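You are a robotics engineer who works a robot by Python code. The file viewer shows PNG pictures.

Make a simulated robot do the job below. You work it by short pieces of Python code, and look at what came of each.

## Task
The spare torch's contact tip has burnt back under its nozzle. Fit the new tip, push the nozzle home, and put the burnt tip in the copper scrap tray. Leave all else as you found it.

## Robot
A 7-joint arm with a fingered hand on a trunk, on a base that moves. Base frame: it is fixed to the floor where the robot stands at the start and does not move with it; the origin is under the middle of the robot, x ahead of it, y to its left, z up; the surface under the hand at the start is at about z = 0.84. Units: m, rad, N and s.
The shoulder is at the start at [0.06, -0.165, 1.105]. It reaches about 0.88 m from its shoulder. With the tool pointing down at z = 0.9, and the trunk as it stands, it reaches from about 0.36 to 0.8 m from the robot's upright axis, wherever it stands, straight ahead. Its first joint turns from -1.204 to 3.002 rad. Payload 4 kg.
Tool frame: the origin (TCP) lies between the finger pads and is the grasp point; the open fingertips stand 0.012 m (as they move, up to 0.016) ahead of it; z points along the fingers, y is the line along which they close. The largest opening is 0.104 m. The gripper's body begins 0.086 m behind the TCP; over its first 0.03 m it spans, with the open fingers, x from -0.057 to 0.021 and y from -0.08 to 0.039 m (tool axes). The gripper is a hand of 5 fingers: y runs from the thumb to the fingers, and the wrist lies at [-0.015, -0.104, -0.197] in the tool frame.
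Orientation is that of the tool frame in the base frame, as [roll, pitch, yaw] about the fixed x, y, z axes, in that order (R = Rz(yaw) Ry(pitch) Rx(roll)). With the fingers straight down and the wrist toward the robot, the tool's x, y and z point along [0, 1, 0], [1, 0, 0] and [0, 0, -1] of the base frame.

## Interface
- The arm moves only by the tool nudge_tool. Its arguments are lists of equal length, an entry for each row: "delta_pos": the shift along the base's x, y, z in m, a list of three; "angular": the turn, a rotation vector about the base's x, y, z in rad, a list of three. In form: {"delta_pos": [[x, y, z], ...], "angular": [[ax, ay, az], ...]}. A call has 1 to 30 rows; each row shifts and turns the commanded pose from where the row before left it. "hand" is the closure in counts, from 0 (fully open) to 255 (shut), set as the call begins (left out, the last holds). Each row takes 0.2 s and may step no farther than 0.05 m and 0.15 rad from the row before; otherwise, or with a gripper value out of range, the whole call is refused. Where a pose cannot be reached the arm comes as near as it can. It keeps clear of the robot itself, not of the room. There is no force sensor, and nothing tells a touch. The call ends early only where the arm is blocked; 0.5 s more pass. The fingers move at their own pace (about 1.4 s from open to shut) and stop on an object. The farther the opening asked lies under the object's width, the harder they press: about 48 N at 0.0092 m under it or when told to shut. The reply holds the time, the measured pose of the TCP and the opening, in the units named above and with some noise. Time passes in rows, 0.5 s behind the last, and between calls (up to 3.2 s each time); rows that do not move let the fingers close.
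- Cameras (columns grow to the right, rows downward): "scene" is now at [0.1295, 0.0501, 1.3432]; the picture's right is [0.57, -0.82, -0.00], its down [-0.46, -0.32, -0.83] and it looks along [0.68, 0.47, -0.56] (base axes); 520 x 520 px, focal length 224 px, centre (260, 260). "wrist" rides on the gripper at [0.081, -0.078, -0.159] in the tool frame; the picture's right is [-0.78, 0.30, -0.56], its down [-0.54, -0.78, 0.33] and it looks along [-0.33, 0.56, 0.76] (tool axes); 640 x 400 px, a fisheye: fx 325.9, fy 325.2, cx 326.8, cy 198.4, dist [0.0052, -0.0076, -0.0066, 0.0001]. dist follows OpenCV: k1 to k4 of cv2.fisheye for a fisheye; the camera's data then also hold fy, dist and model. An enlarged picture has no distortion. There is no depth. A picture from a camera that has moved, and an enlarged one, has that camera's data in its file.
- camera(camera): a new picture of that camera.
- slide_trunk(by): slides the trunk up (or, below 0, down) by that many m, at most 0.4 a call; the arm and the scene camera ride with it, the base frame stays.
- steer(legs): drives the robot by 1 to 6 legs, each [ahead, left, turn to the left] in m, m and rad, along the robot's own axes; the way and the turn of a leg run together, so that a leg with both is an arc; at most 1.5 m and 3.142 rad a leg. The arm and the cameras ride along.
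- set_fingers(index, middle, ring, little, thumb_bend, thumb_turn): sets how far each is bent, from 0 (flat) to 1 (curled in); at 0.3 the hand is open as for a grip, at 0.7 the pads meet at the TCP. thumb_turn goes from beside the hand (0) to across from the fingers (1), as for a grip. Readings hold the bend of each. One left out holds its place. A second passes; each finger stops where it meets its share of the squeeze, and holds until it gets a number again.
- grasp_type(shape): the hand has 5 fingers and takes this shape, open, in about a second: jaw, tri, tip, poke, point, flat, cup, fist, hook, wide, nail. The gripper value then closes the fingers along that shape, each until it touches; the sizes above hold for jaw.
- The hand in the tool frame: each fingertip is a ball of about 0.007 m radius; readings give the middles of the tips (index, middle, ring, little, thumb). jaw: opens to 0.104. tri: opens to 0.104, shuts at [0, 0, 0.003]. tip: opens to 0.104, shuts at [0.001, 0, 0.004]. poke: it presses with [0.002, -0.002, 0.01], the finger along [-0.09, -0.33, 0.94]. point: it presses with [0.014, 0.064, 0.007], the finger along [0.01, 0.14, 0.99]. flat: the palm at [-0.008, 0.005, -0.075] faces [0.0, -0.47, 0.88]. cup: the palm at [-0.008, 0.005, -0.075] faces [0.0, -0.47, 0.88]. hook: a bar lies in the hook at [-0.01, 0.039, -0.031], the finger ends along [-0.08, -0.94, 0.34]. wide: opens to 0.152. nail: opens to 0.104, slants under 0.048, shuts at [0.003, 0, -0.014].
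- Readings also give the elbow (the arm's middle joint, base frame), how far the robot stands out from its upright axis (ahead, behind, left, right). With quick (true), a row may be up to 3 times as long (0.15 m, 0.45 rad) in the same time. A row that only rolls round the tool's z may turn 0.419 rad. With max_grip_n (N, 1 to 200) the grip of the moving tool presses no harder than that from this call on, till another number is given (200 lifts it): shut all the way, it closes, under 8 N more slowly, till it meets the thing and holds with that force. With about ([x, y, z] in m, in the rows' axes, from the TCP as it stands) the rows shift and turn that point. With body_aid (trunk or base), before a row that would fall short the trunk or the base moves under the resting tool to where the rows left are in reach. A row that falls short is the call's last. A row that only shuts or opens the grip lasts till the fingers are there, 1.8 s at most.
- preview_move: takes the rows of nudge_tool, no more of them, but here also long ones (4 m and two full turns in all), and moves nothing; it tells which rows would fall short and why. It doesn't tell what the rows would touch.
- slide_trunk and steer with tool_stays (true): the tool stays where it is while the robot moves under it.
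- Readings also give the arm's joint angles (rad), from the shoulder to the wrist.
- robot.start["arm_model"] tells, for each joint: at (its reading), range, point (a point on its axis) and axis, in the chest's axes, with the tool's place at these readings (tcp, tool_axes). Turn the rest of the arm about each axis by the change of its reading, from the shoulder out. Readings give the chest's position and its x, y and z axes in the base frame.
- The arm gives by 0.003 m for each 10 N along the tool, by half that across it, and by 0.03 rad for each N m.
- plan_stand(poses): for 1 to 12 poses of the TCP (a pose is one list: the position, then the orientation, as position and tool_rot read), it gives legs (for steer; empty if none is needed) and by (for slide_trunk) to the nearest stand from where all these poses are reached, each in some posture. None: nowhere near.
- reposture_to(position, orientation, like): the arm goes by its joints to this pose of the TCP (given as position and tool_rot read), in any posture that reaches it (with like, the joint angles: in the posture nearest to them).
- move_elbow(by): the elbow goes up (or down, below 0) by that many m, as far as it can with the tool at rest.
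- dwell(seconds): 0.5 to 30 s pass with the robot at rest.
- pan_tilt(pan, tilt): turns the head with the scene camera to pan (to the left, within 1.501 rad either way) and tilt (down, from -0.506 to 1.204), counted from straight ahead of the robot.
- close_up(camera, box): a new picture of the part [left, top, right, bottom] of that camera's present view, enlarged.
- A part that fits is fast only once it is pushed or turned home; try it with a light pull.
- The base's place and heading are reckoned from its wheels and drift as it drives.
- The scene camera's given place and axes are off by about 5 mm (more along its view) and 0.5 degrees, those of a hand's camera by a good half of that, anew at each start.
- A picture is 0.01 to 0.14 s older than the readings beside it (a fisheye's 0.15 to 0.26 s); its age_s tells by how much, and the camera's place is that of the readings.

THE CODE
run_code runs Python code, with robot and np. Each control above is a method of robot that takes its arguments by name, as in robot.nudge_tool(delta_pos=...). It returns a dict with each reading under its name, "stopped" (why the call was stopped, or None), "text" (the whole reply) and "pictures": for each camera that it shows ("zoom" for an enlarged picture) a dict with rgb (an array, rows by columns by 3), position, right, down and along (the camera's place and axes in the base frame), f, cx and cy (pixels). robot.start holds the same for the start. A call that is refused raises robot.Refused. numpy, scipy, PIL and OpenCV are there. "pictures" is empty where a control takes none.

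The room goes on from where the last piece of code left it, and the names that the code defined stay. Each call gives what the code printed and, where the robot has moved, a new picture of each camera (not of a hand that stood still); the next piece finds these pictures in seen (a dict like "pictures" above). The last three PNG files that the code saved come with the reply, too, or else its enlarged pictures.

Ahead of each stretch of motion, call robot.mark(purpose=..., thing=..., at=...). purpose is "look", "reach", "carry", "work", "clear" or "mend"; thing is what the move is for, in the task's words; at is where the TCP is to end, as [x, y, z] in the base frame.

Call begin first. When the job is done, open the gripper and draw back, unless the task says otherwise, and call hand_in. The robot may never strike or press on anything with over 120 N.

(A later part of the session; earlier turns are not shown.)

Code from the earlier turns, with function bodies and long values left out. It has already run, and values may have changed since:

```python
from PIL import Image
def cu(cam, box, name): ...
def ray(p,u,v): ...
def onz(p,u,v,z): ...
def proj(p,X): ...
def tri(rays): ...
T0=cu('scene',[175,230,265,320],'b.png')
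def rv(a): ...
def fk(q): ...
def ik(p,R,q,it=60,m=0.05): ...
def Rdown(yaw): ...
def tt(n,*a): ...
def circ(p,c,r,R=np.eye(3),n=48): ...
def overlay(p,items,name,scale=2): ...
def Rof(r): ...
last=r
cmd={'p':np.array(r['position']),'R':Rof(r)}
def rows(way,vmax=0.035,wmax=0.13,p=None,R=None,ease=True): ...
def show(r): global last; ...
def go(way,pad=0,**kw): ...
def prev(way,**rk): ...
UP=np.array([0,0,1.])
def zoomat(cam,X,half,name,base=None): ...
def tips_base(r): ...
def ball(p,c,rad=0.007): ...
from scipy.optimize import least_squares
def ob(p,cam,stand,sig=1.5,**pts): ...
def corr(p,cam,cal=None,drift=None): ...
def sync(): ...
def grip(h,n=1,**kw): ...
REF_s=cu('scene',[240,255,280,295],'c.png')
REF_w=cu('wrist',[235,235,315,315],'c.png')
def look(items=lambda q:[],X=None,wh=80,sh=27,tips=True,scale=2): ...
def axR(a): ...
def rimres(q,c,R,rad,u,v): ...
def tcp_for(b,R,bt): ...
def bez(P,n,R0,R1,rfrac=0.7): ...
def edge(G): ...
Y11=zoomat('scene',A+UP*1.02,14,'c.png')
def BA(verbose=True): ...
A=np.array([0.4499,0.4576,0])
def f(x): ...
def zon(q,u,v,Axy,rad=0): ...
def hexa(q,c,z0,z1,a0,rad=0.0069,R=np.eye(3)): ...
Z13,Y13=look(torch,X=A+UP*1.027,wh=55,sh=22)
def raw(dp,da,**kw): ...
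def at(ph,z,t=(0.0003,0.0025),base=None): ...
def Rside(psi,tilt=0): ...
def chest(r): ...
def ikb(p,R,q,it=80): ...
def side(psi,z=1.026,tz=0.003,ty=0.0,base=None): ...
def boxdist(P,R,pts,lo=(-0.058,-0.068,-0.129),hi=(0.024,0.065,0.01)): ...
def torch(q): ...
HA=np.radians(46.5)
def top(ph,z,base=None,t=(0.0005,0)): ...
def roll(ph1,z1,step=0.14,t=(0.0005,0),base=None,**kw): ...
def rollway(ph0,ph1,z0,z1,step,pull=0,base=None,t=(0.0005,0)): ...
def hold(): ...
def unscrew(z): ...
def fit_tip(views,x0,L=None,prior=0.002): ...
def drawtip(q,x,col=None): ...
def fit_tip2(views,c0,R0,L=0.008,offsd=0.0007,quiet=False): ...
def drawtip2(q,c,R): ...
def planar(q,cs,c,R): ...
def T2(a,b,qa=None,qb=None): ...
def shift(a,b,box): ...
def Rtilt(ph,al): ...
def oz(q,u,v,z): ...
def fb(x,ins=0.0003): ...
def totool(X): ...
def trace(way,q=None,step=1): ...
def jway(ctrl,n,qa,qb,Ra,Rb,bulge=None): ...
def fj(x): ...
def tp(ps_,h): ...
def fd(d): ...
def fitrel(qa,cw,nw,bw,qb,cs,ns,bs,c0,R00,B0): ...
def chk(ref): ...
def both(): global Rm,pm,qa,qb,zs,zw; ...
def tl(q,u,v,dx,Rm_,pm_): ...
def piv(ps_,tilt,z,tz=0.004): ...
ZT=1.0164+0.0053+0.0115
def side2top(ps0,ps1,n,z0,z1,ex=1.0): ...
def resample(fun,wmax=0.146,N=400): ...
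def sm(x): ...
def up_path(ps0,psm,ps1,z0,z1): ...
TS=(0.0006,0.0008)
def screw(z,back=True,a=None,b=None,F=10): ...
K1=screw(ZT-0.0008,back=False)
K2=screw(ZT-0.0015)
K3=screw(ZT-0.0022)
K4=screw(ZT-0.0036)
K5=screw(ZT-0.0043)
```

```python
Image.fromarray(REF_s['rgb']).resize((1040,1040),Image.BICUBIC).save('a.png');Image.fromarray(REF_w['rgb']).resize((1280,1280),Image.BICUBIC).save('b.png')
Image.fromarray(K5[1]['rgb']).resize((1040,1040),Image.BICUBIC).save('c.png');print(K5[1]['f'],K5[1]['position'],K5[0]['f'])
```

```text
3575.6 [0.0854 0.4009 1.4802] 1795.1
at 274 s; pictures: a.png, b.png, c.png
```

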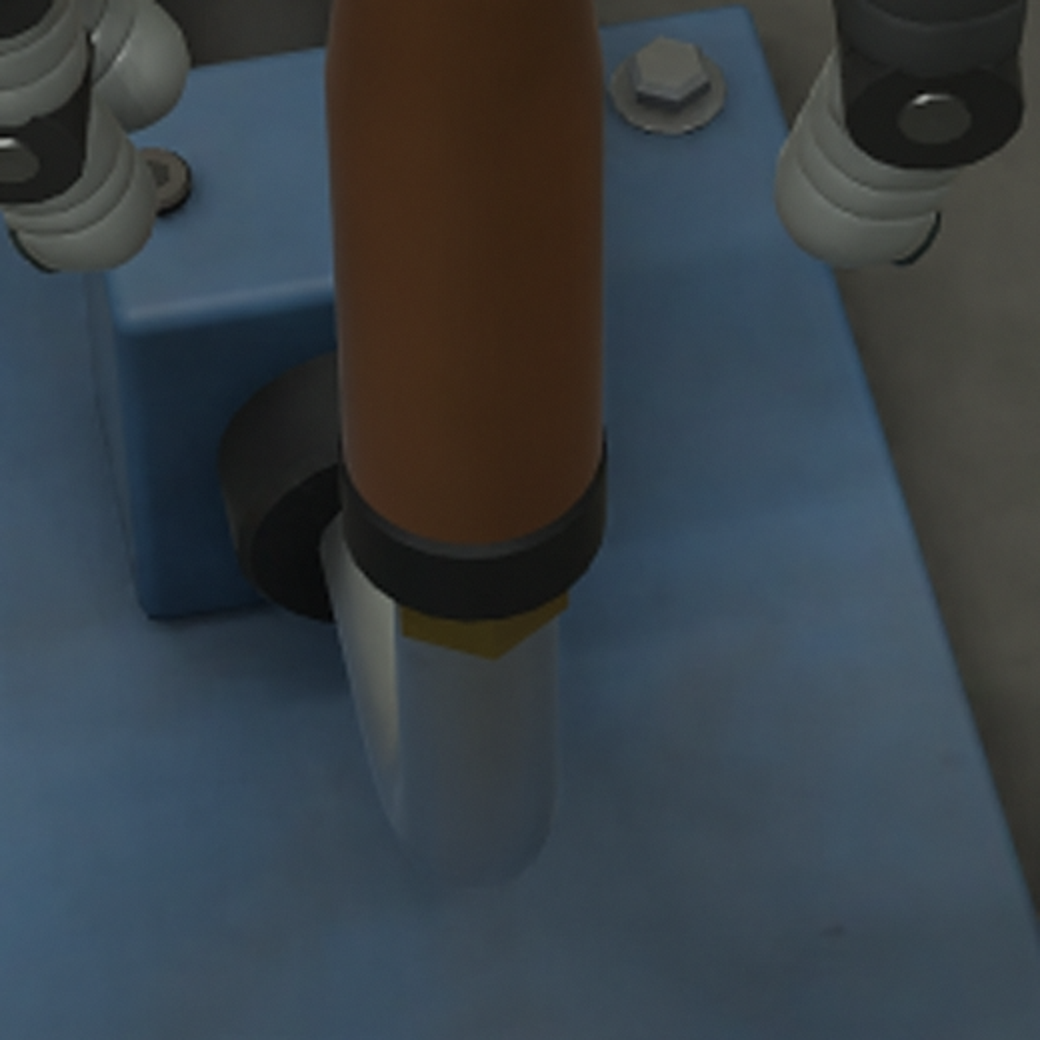

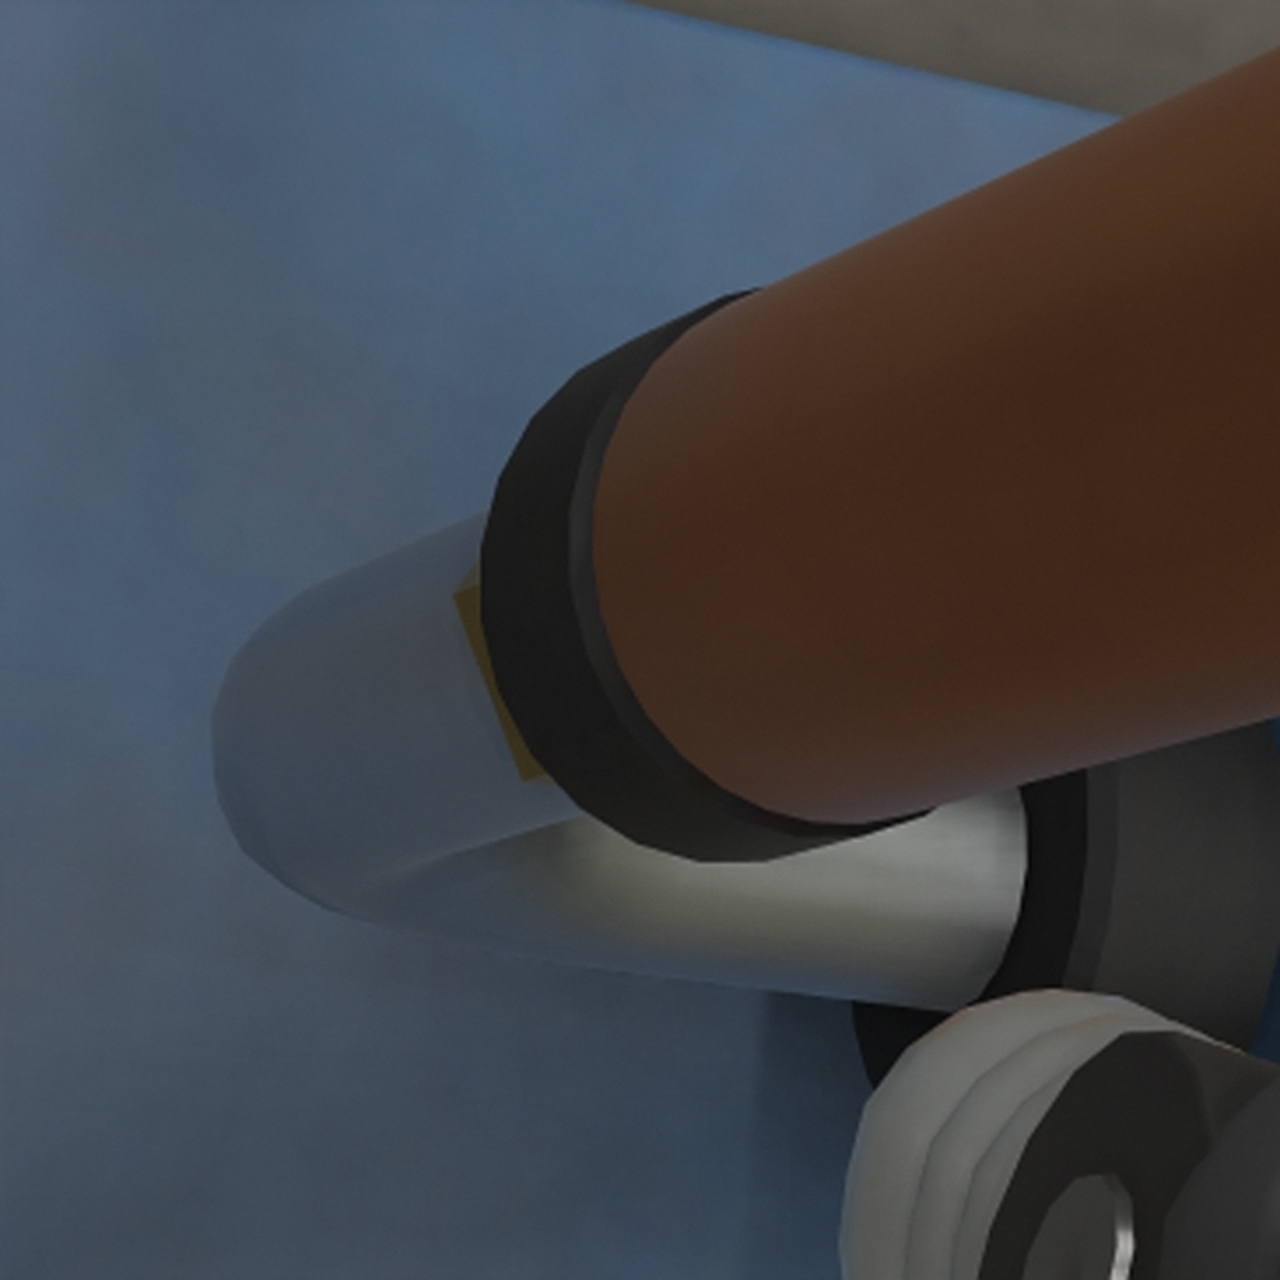

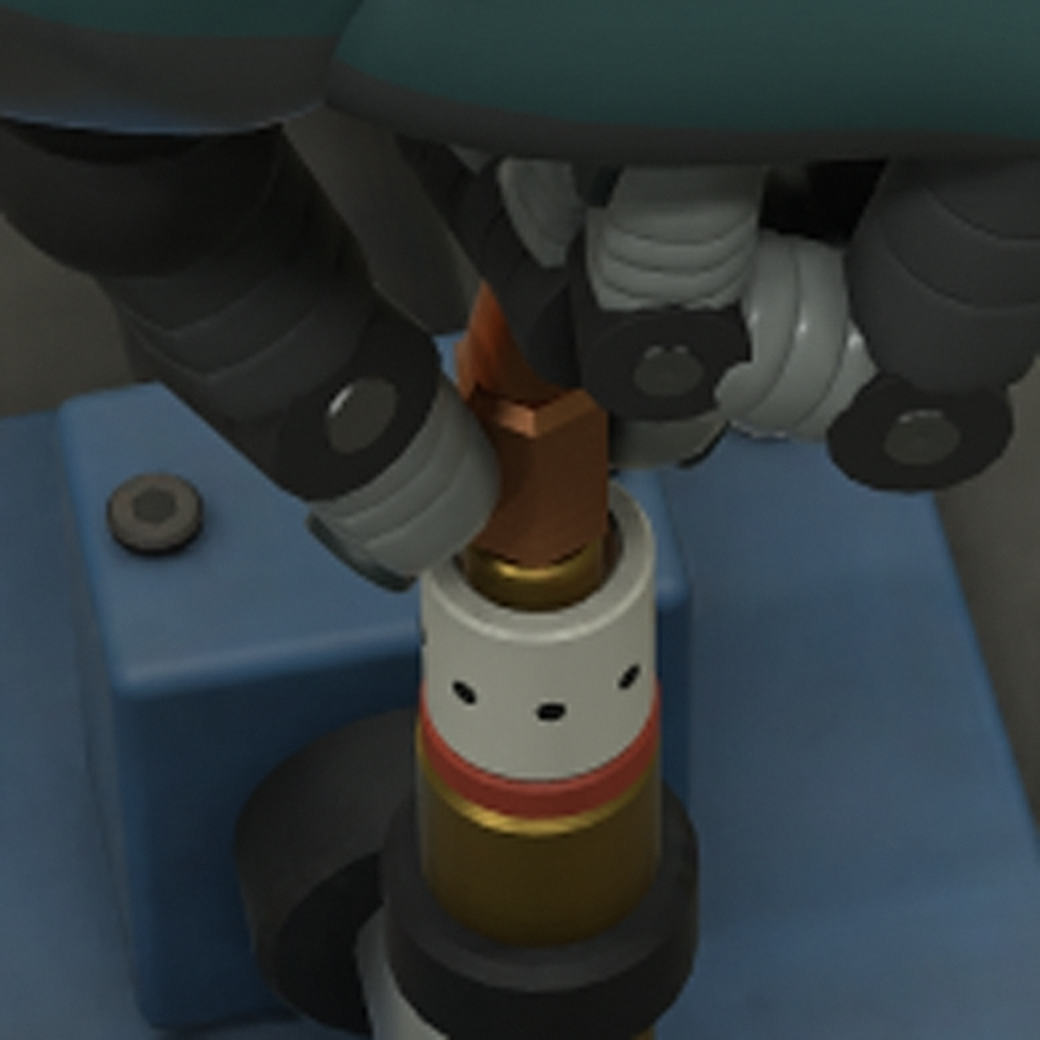

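```python
from PIL import ImageDraw
names=['Y7','Y8','Y9','Y10','Y11','Y12','Y13','Y15','Z8','Z9','Z10','Z11','Z12','Z13','Z15','Z17']
sheet=Image.new('RGB',(1280,1280))
for i,n in enumerate(names):
    im=Image.fromarray(globals()[n]['rgb']).resize((320,320));ImageDraw.Draw(im).text((5,5),n,fill=(255,255,0));sheet.paste(im,((i%4)*320,(i//4)*320))
sheet.save('a.png')
```

```text
at 274 s; pictures: a.png
```

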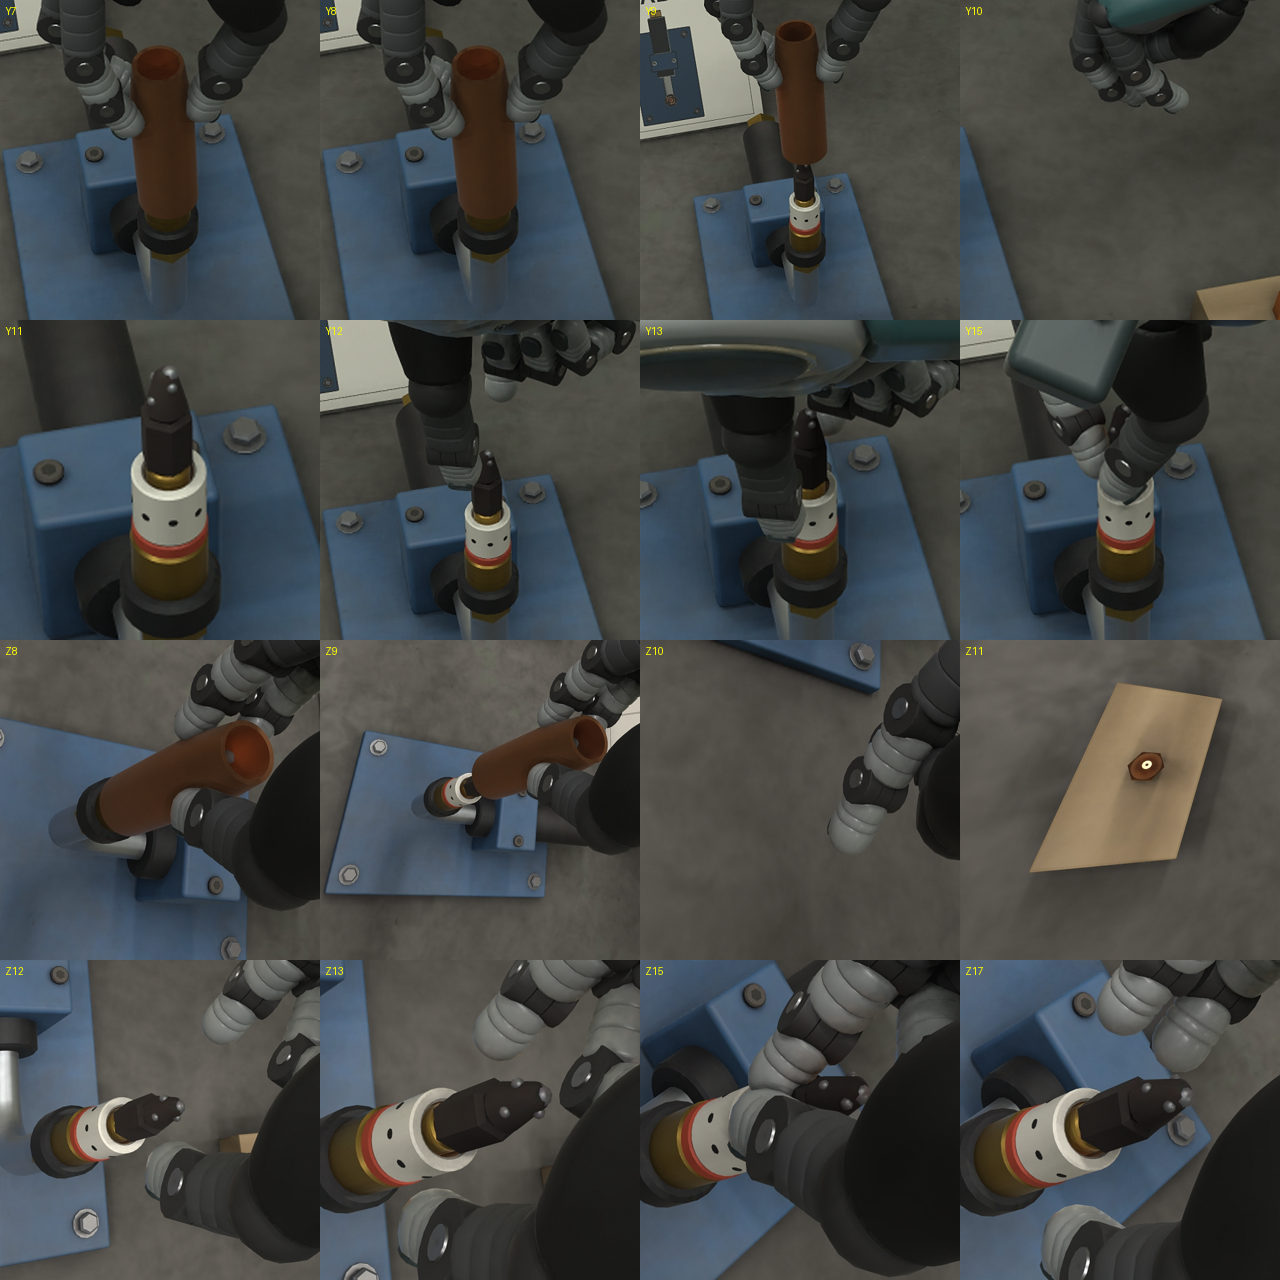

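```python
Image.fromarray(Y11['rgb']).resize((1040,1040),Image.BICUBIC).save('a.png');Image.fromarray(Z13['rgb']).resize((1280,1280),Image.BICUBIC).save('b.png')
print(Y11['f'],Y11['position'],Z13['f'],Z13['position'],np.degrees(HA))
```

```text
3575.6 [0.0873 0.3993 1.4515] 1795.1 [0.3879 0.5528 1.1869] 46.5
at 274 s; pictures: a.png, b.png
```

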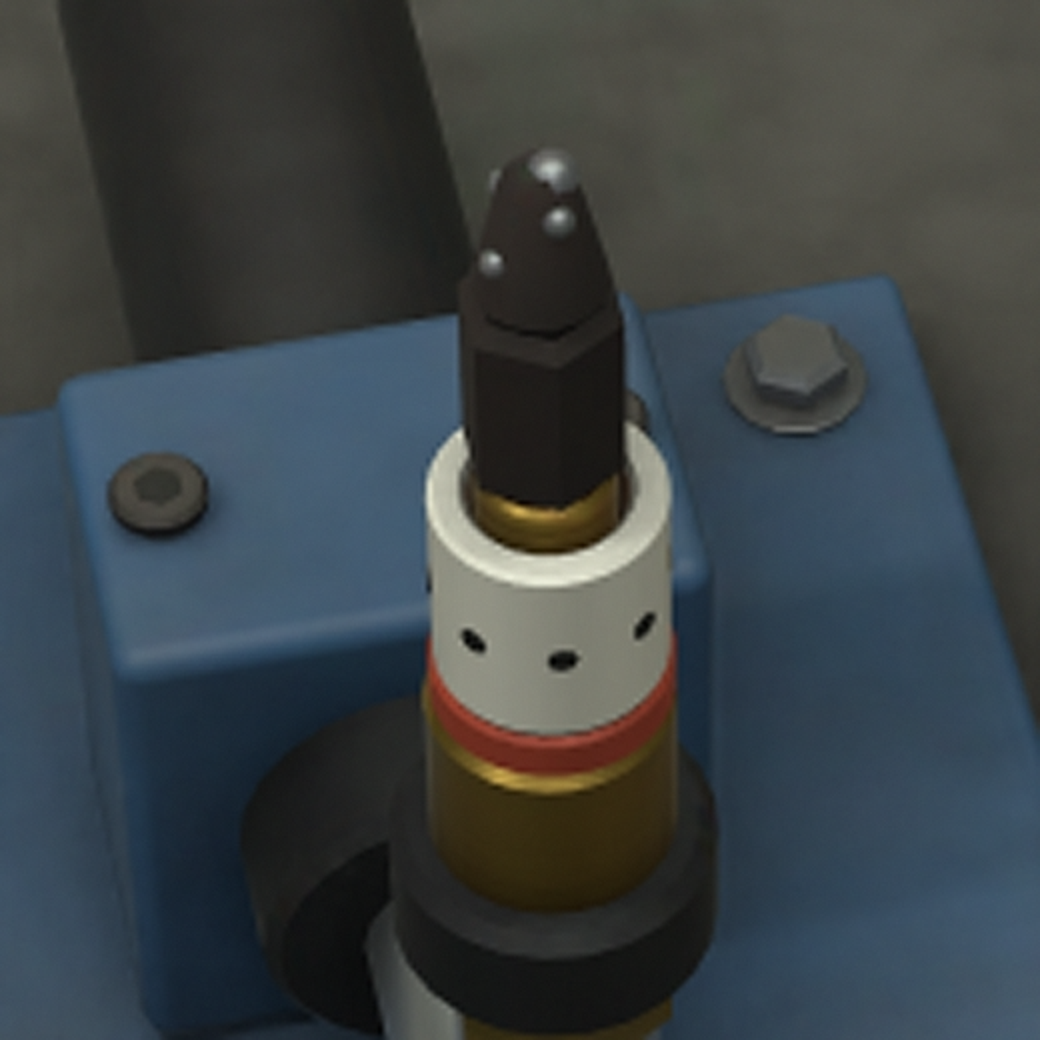

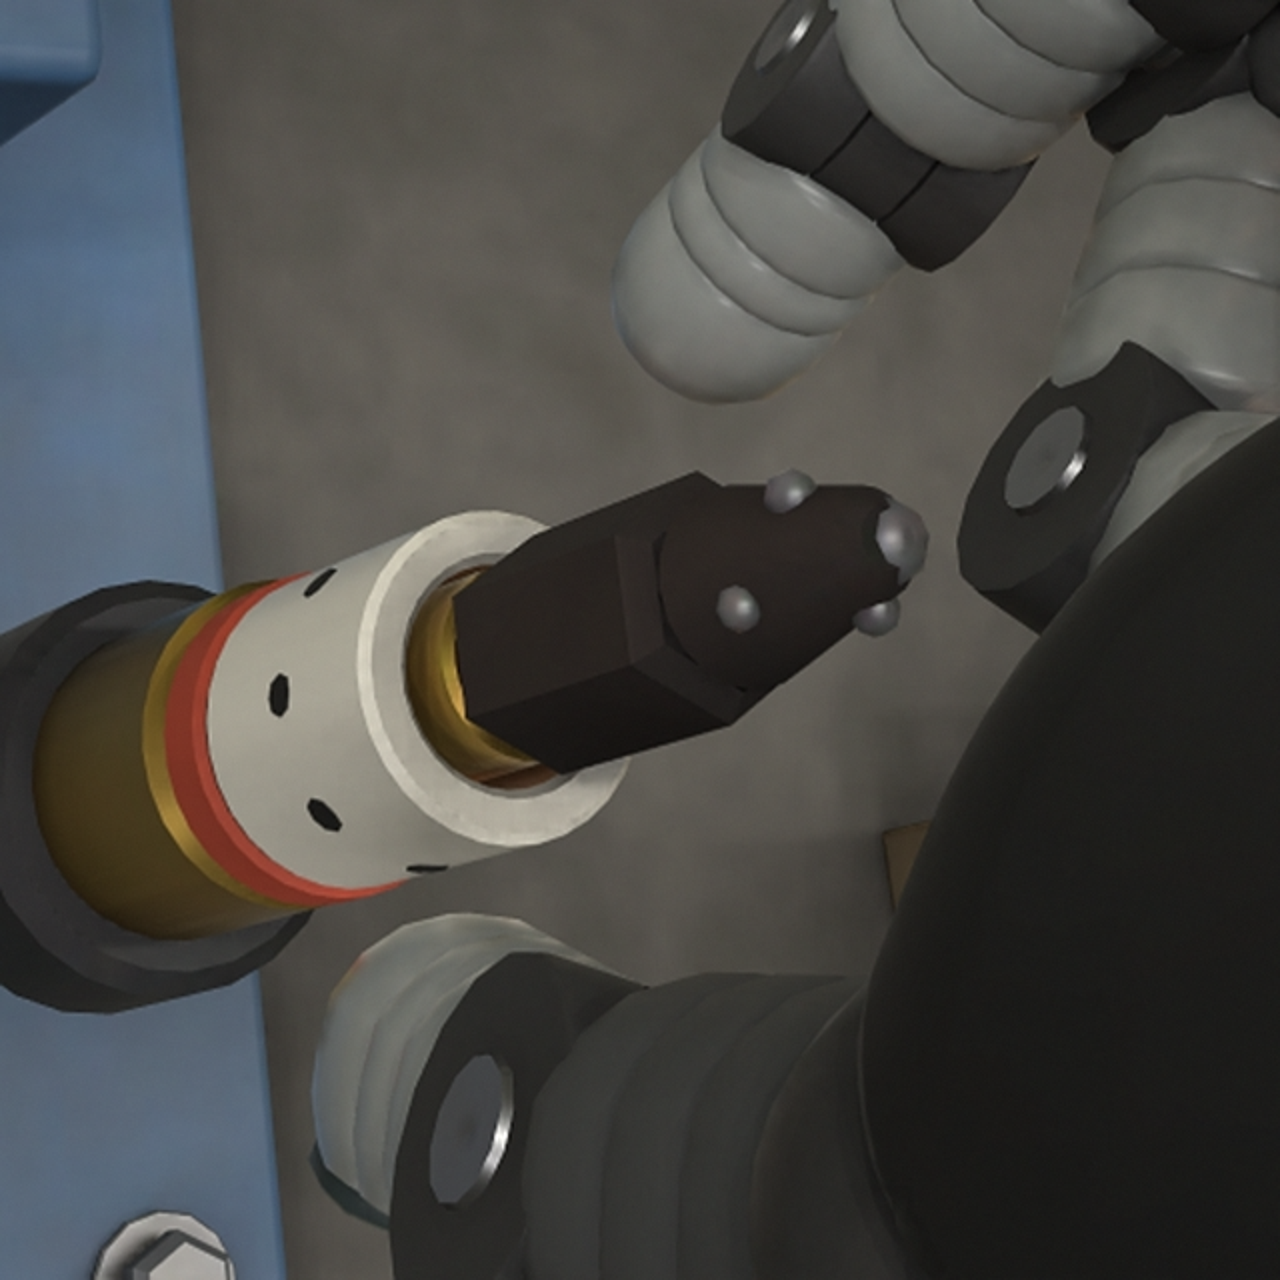

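```python
def hgt(Z,tops,bots,holes,name=''):
    q=corr(Z,'w');ca=np.arctan2(*(np.array(q['position'])-A)[[1,0]])
    def P(r,a,z,x): return A+np.array([x[0]+r*np.cos(a),x[1]+r*np.sin(a),z+x[2]])
    def f(x):
        o=[]
        for pts,zz in ((tops,x[3]+0.0169),(bots,x[3])):
            for u,v in pts:
                c=[proj(q,P(0.0069,x[4]+k*np.pi/3,1.0164+zz,x))-np.array([u,v])/2 for k in range(6)]
                o+=list(min(c,key=np.linalg.norm))
        for u,v in holes:
            c=[proj(q,P(0.0098,x[5]+k*np.pi/4,1.0035,x))-np.array([u,v])/2 for k in range(8)]
            o+=list(min(c,key=np.linalg.norm))
        return o+[x[2]/0.002]
    best=min((least_squares(f,[0,0,0,0.001,a,b],x_scale=[.001]*4+[.03]*2) for a in np.radians([0,20,40]) for b in np.radians([15,20,30])),key=lambda s:s.cost)
    x=best.x;print(name,'h %.2f mm'%(x[3]*1e3),'az %.1f'%(np.degrees(x[4])%60),'holes az %.1f'%(np.degrees(x[5])%45),'off',np.round(x[:3]*1e3,1),'rms %.2f'%np.sqrt(np.mean(np.square(best.fun))));return x
hgt(Z13,[(615,537),(631,664),(732,725),(697,472)],[(453,598),(467,719),(566,771)],[(279,695),(324,815),(319,583),(427,868)],'old seated')
hgt(K1[0],[(697,479),(676,596)],[(540,545),(514,657)],[(327,686),(372,803),(367,575),(473,856)],'K1')
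hgt(K3[0],[(683,474),(648,584)],[(521,545),(487,642)],[(315,675),(353,795),(360,568),(453,854)],'K3')
hgt(K5[0],[(655,478),(622,594)],[(494,543),(462,653)],[(297,669),(335,791),(344,563),(435,852)],'K5');
```

```text
old seated h 2.03 mm az 19.7 holes az 15.8 off [ 0.3 -0.8 -3.3] rms 1.10
K1 h 4.27 mm az 10.8 holes az 14.8 off [-1.3 -0.9 -0.5] rms 1.02
K3 h 2.85 mm az 7.6 holes az 14.3 off [-0.4 -0.7 -0.9] rms 1.21
K5 h 1.54 mm az 11.5 holes az 14.3 off [-0.2 -0.5 -0.6] rms 0.53
at 274 s; pictures: none, as the robot has not moved
```

```python
ZS=ZT-0.0056
K6=screw(ZS,b=np.radians(110),F=12)
def seg(b,F=12,z=None):
    a=np.arctan2(cmd['R'][1,1],cmd['R'][0,1]);a=a+2*np.pi if a<np.radians(-100) else a
    z0=cmd['p'][2];z1=z0-(a-b)/6283.
    r=go(rollway(a,b,z0,z1,0.18,t=TS),wmax=0.42,max_grip_n=F,pad=1);print(r['fingertips'])
    Z=zoomat('wrist',A+UP*1.027,55,'a.png');Image.fromarray(Z['rgb']).resize((1280,1280),Image.BICUBIC).save('a.png')
    S=zoomat('scene',A+UP*1.027,16,'b.png');return Z,S
```

```text
t 278.3 stop None pos [0.4491 0.4592 1.0318] err [-0.0015  0.0009  0.0042] yaw -2.965 rerr [0.0084 0.0041 0.0023] w 0.0319
  q [1.543, 0.496, -1.63, 1.335, 2.117, -1.833, -2.091] elbow [0.4045, 0.2037, 1.2581] bend [0.56, 0.93, 0.95, 0.96, 0.57, 1.0]
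t 281.8 stop None pos [0.45   0.4583 1.0307] err [-0.0007  0.0012  0.0033] yaw 1.926 rerr [ 0.0003 -0.002   0.0065] w 0.0038
  q [1.489, 0.899, -1.564, 1.768, 1.977, -1.056, -0.852] elbow [0.3639, 0.0745, 1.2441] bend [0.66, 1.0, 1.0, 1.0, 0.66, 0.99]
[[0.0009, 0.0094, 0.005], [-0.008, -0.0034, -0.0579], [-0.0245, -0.0041, -0.0648], [-0.0366, -0.0063, -0.0701], [0.0053, -0.012, 0.003]] [-0.0394, 0.3735, 1.2652]
at 282 s; pictures: scene, wrist, a.png, b.png
```

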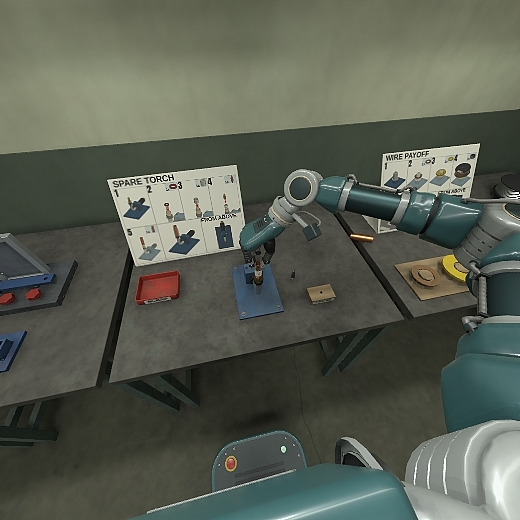

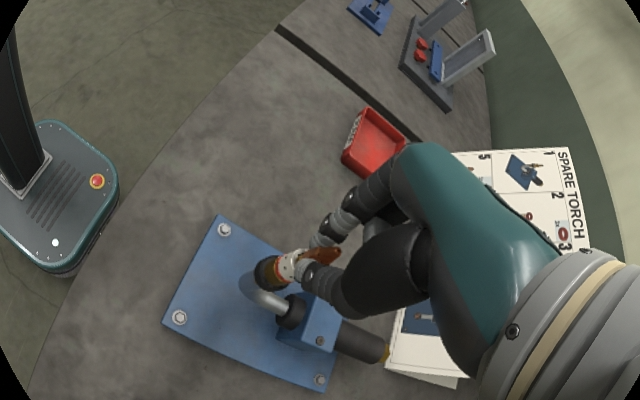

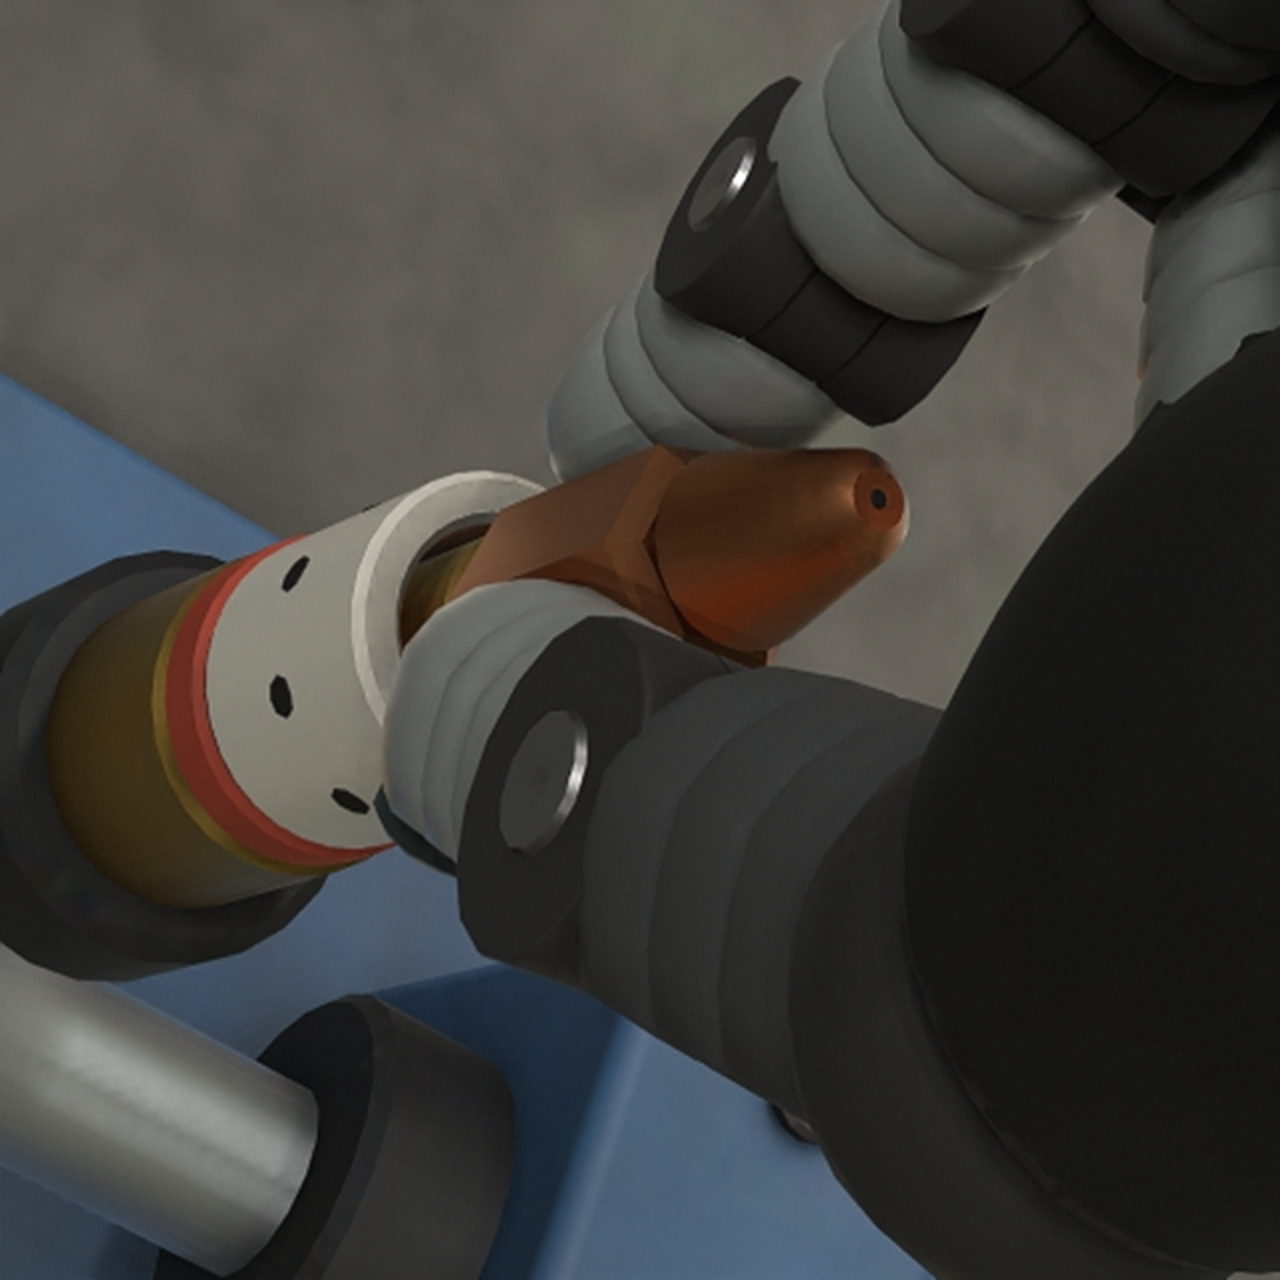

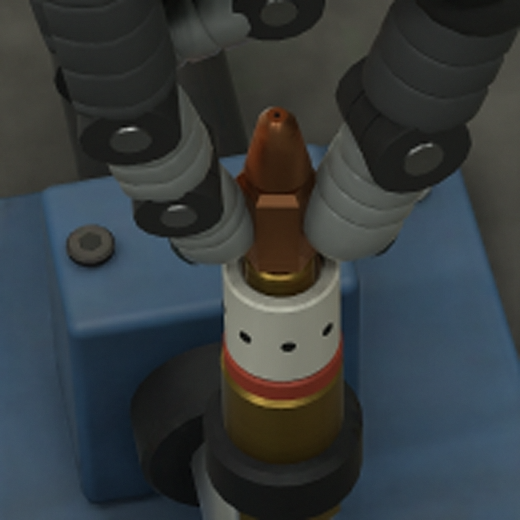

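```python
hgt(K6[0],[(656,446),(605,538)],[(499,515)],[(295,573),(280,696),(350,801)],'K6')
K7=seg(np.radians(40))
```

```text
K6 h 2.36 mm az 40.4 holes az 13.5 off [-1.1  0.3 -2. ] rms 1.42
t 283.8 stop None pos [0.448  0.4612 1.0323] err [-0.0017  0.0046  0.0051] yaw 0.696 rerr [ 0.0043  0.0042 -0.0019] w 0.0
  q [1.546, 0.939, -1.665, 2.176, 0.948, -1.101, 1.038] elbow [0.3604, 0.0616, 1.2571] bend [0.67, 0.93, 0.95, 0.96, 0.7, 1.0]
[[0.0013, 0.0044, 0.0036], [-0.008, -0.0048, -0.048], [-0.025, -0.0077, -0.0556], [-0.036, -0.0088, -0.0625], [0.0009, -0.0099, 0.0041]]
at 284 s; pictures: scene, wrist, a.png, b.png
```

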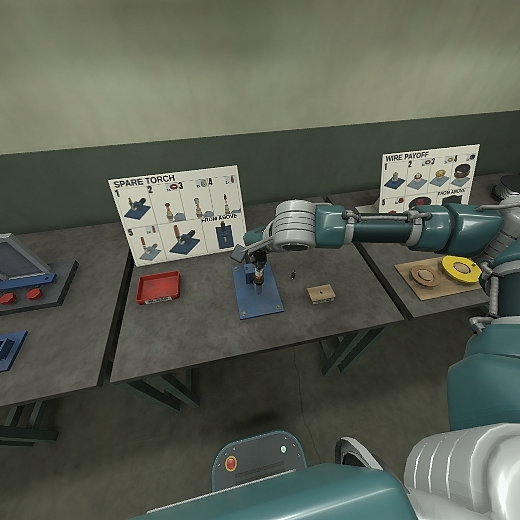

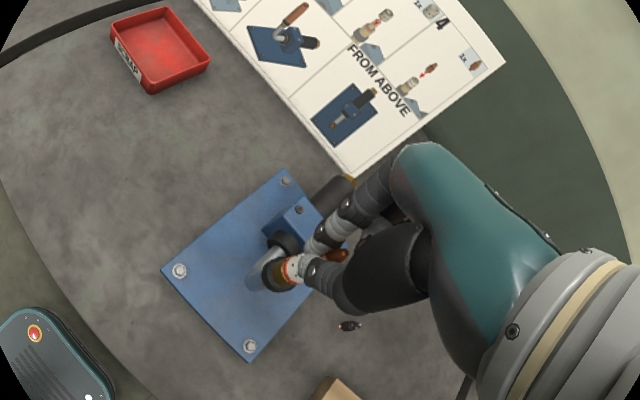

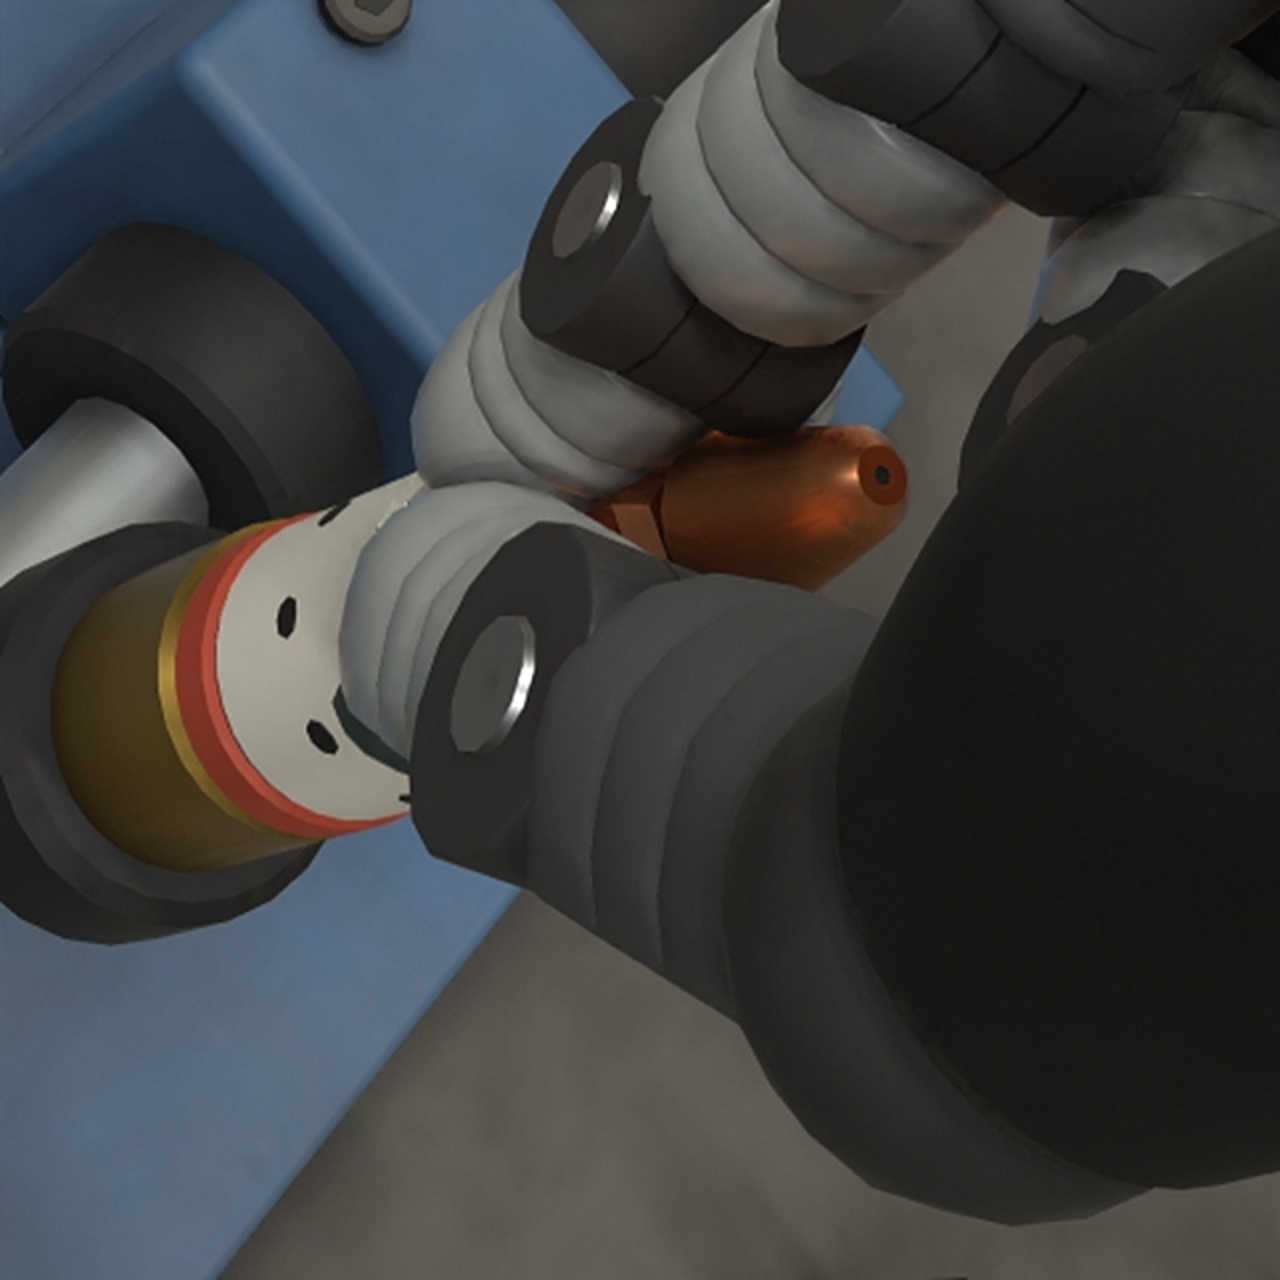

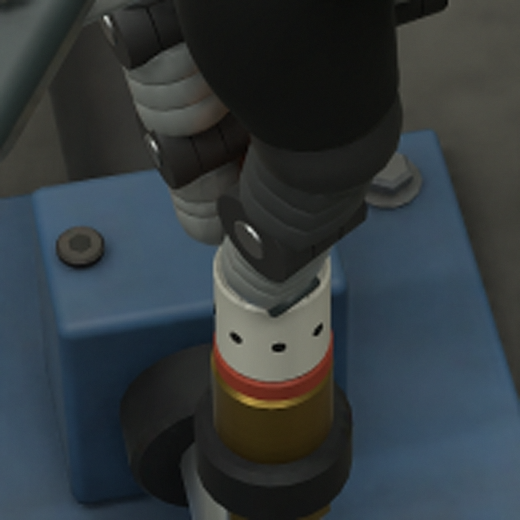

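```python
robot.mark(purpose='mend',thing='new tip',at=[float(x) for x in cmd['p']])
r=grip(175,n=2)
def zz():
    Z=zoomat('wrist',A+UP*1.027,55,'a.png');Image.fromarray(Z['rgb']).resize((1280,1280),Image.BICUBIC).save('a.png')
    S=zoomat('scene',A+UP*1.027,16,'b.png');Image.fromarray(S['rgb']).resize((1040,1040),Image.BICUBIC).save('b.png');return Z,S
K8=zz()
```

```text
t 285.7 stop None pos [0.4482 0.4587 1.0311] err [-0.0015  0.0021  0.0039] yaw 0.698 rerr [-0.0003  0.0019  0.0001] w 0.0344
  q [1.546, 0.941, -1.665, 2.176, 0.949, -1.105, 1.033] elbow [0.3578, 0.0604, 1.2587] bend [0.57, 0.93, 0.95, 0.96, 0.56, 1.0]
  tips [[-0.0003, 0.0231, 0.0036], [-0.008, -0.0048, -0.048], [-0.0241, -0.0067, -0.0546], [-0.036, -0.0078, -0.0621], [-0.0002, -0.0238, 0.0021]]
at 286 s; pictures: scene, wrist, a.png, b.png
```

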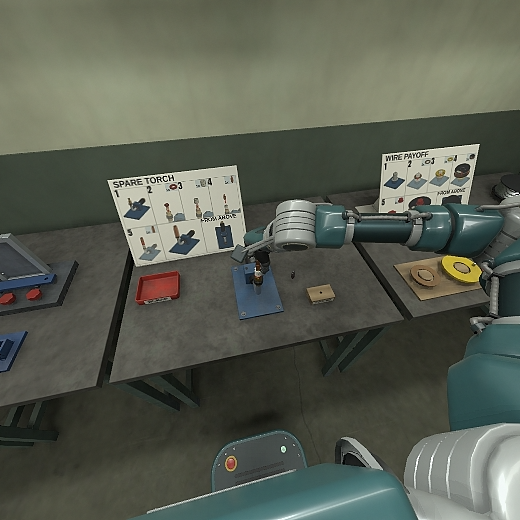

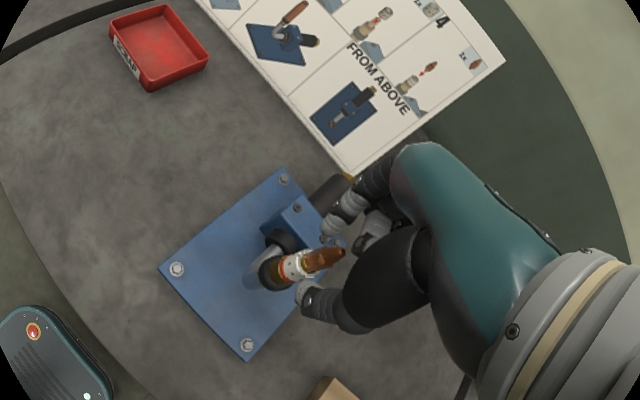

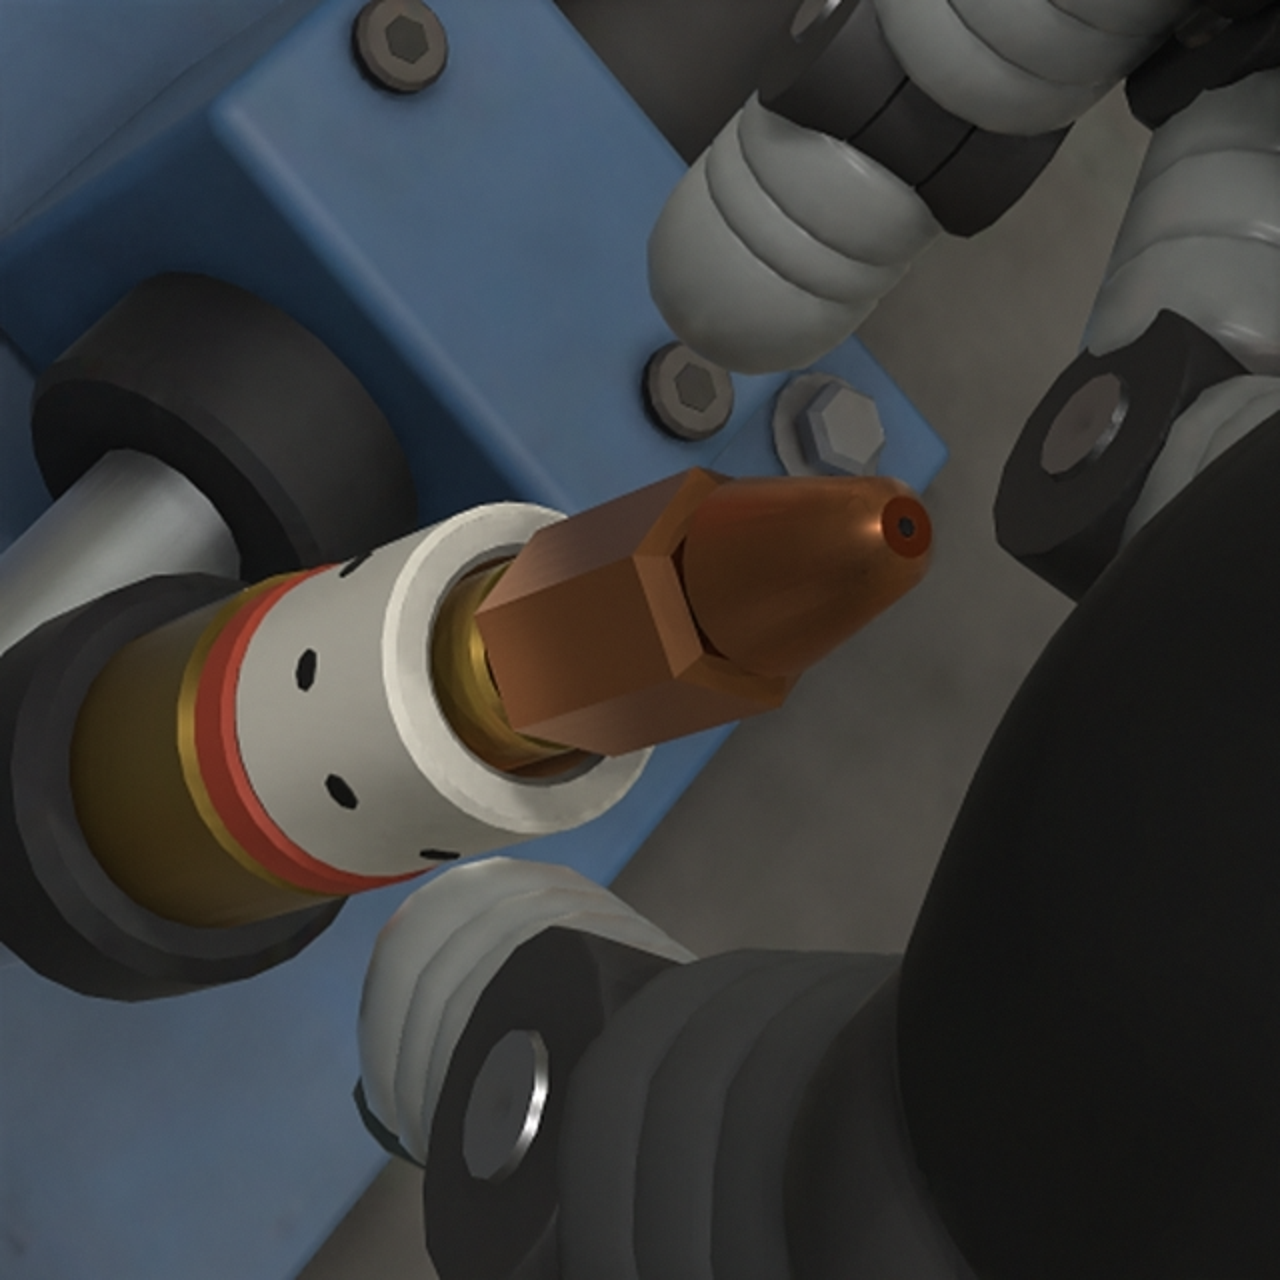

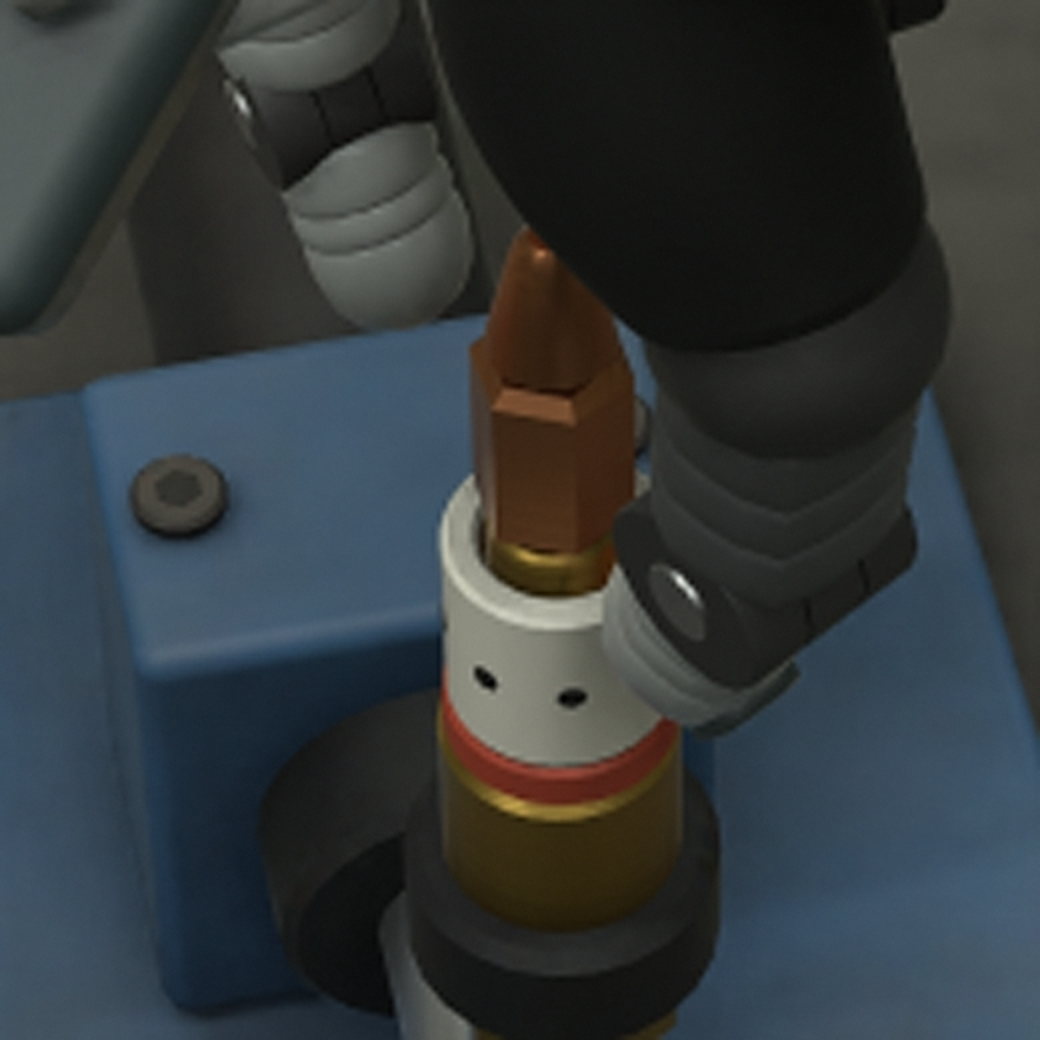

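```python
x=hgt(K8[0],[(694,468),(634,557),(671,678),(782,707)],[(533,536),(476,611),(511,729),(611,756)],[(305,669),(341,791),(355,564),(439,854)],'K8')
Rm,pm=Rof(last),np.array(last['position']);print('axis in tool',totool(A+np.array([x[0],x[1],1.025])))
def hs(S,ridges,hole,name):
    q=corr(S,'s')
    def P(r,a,z,x): return A+np.array([r*np.cos(a),x[0]+r*np.sin(a),z+x[1]])
    def f(x):
        o=[]
        for tp_,u,v in ridges:
            c=[proj(q,P(0.0069,x[3]+k*np.pi/3,1.0164+x[2]+0.0169*tp_,x))-np.array([u,v])/2 for k in range(6) if np.cos(x[3]+k*np.pi/3-3.3)>-0.3]
            o+=list(min(c,key=np.linalg.norm))
        o+=list(proj(q,P(0.0098,x[4],1.0035,x))-np.array(hole)/2)
        return o
    b=min((least_squares(f,[0,0,0.001,a,3.4],x_scale=[.001]*3+[.03]*2) for a in np.radians([0,20,40])),key=lambda s:s.cost)
    print(name,'h %.2f az %.1f'%(b.x[2]*1e3,np.degrees(b.x[3])%60),np.round(b.fun,1))
hs(Y11,[(1,555,368),(0,558,508),(1,474,349),(1,623,320),(0,622,466)],(563,660),'old')
hs(K5[1],[(1,533,435),(0,537,567),(1,607,407),(0,608,537)],(551,711),'K5')
hs(K8[1],[(1,576,426),(0,579,554),(1,492,414),(0,497,544),(1,634,375)],(572,698),'K8')
```

```text
K8 h 2.41 mm az 24.1 holes az 15.6 off [ 1.1 -0.5 -1.6] rms 1.32
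axis in tool [-0.003   0.0011  0.0061]
old h 2.24 az 20.9 [ 0.8 -0.2  0.5  0.9 -1.5 -0.5 -0.3  0.8  0.6 -1.  -0.  -0. ]
K5 h 2.56 az 5.8 [-0.2  0.6 -1.3  0.5  0.9 -1.   0.6  0.  -0.  -0. ]
K8 h 2.10 az 27.3 [ 0.5 -0.4 -0.1  1.1  0.3 -0.5 -0.4  0.  -0.4 -0.1 -0.  -0. ]
at 286 s; pictures: none, as the robot has not moved
```

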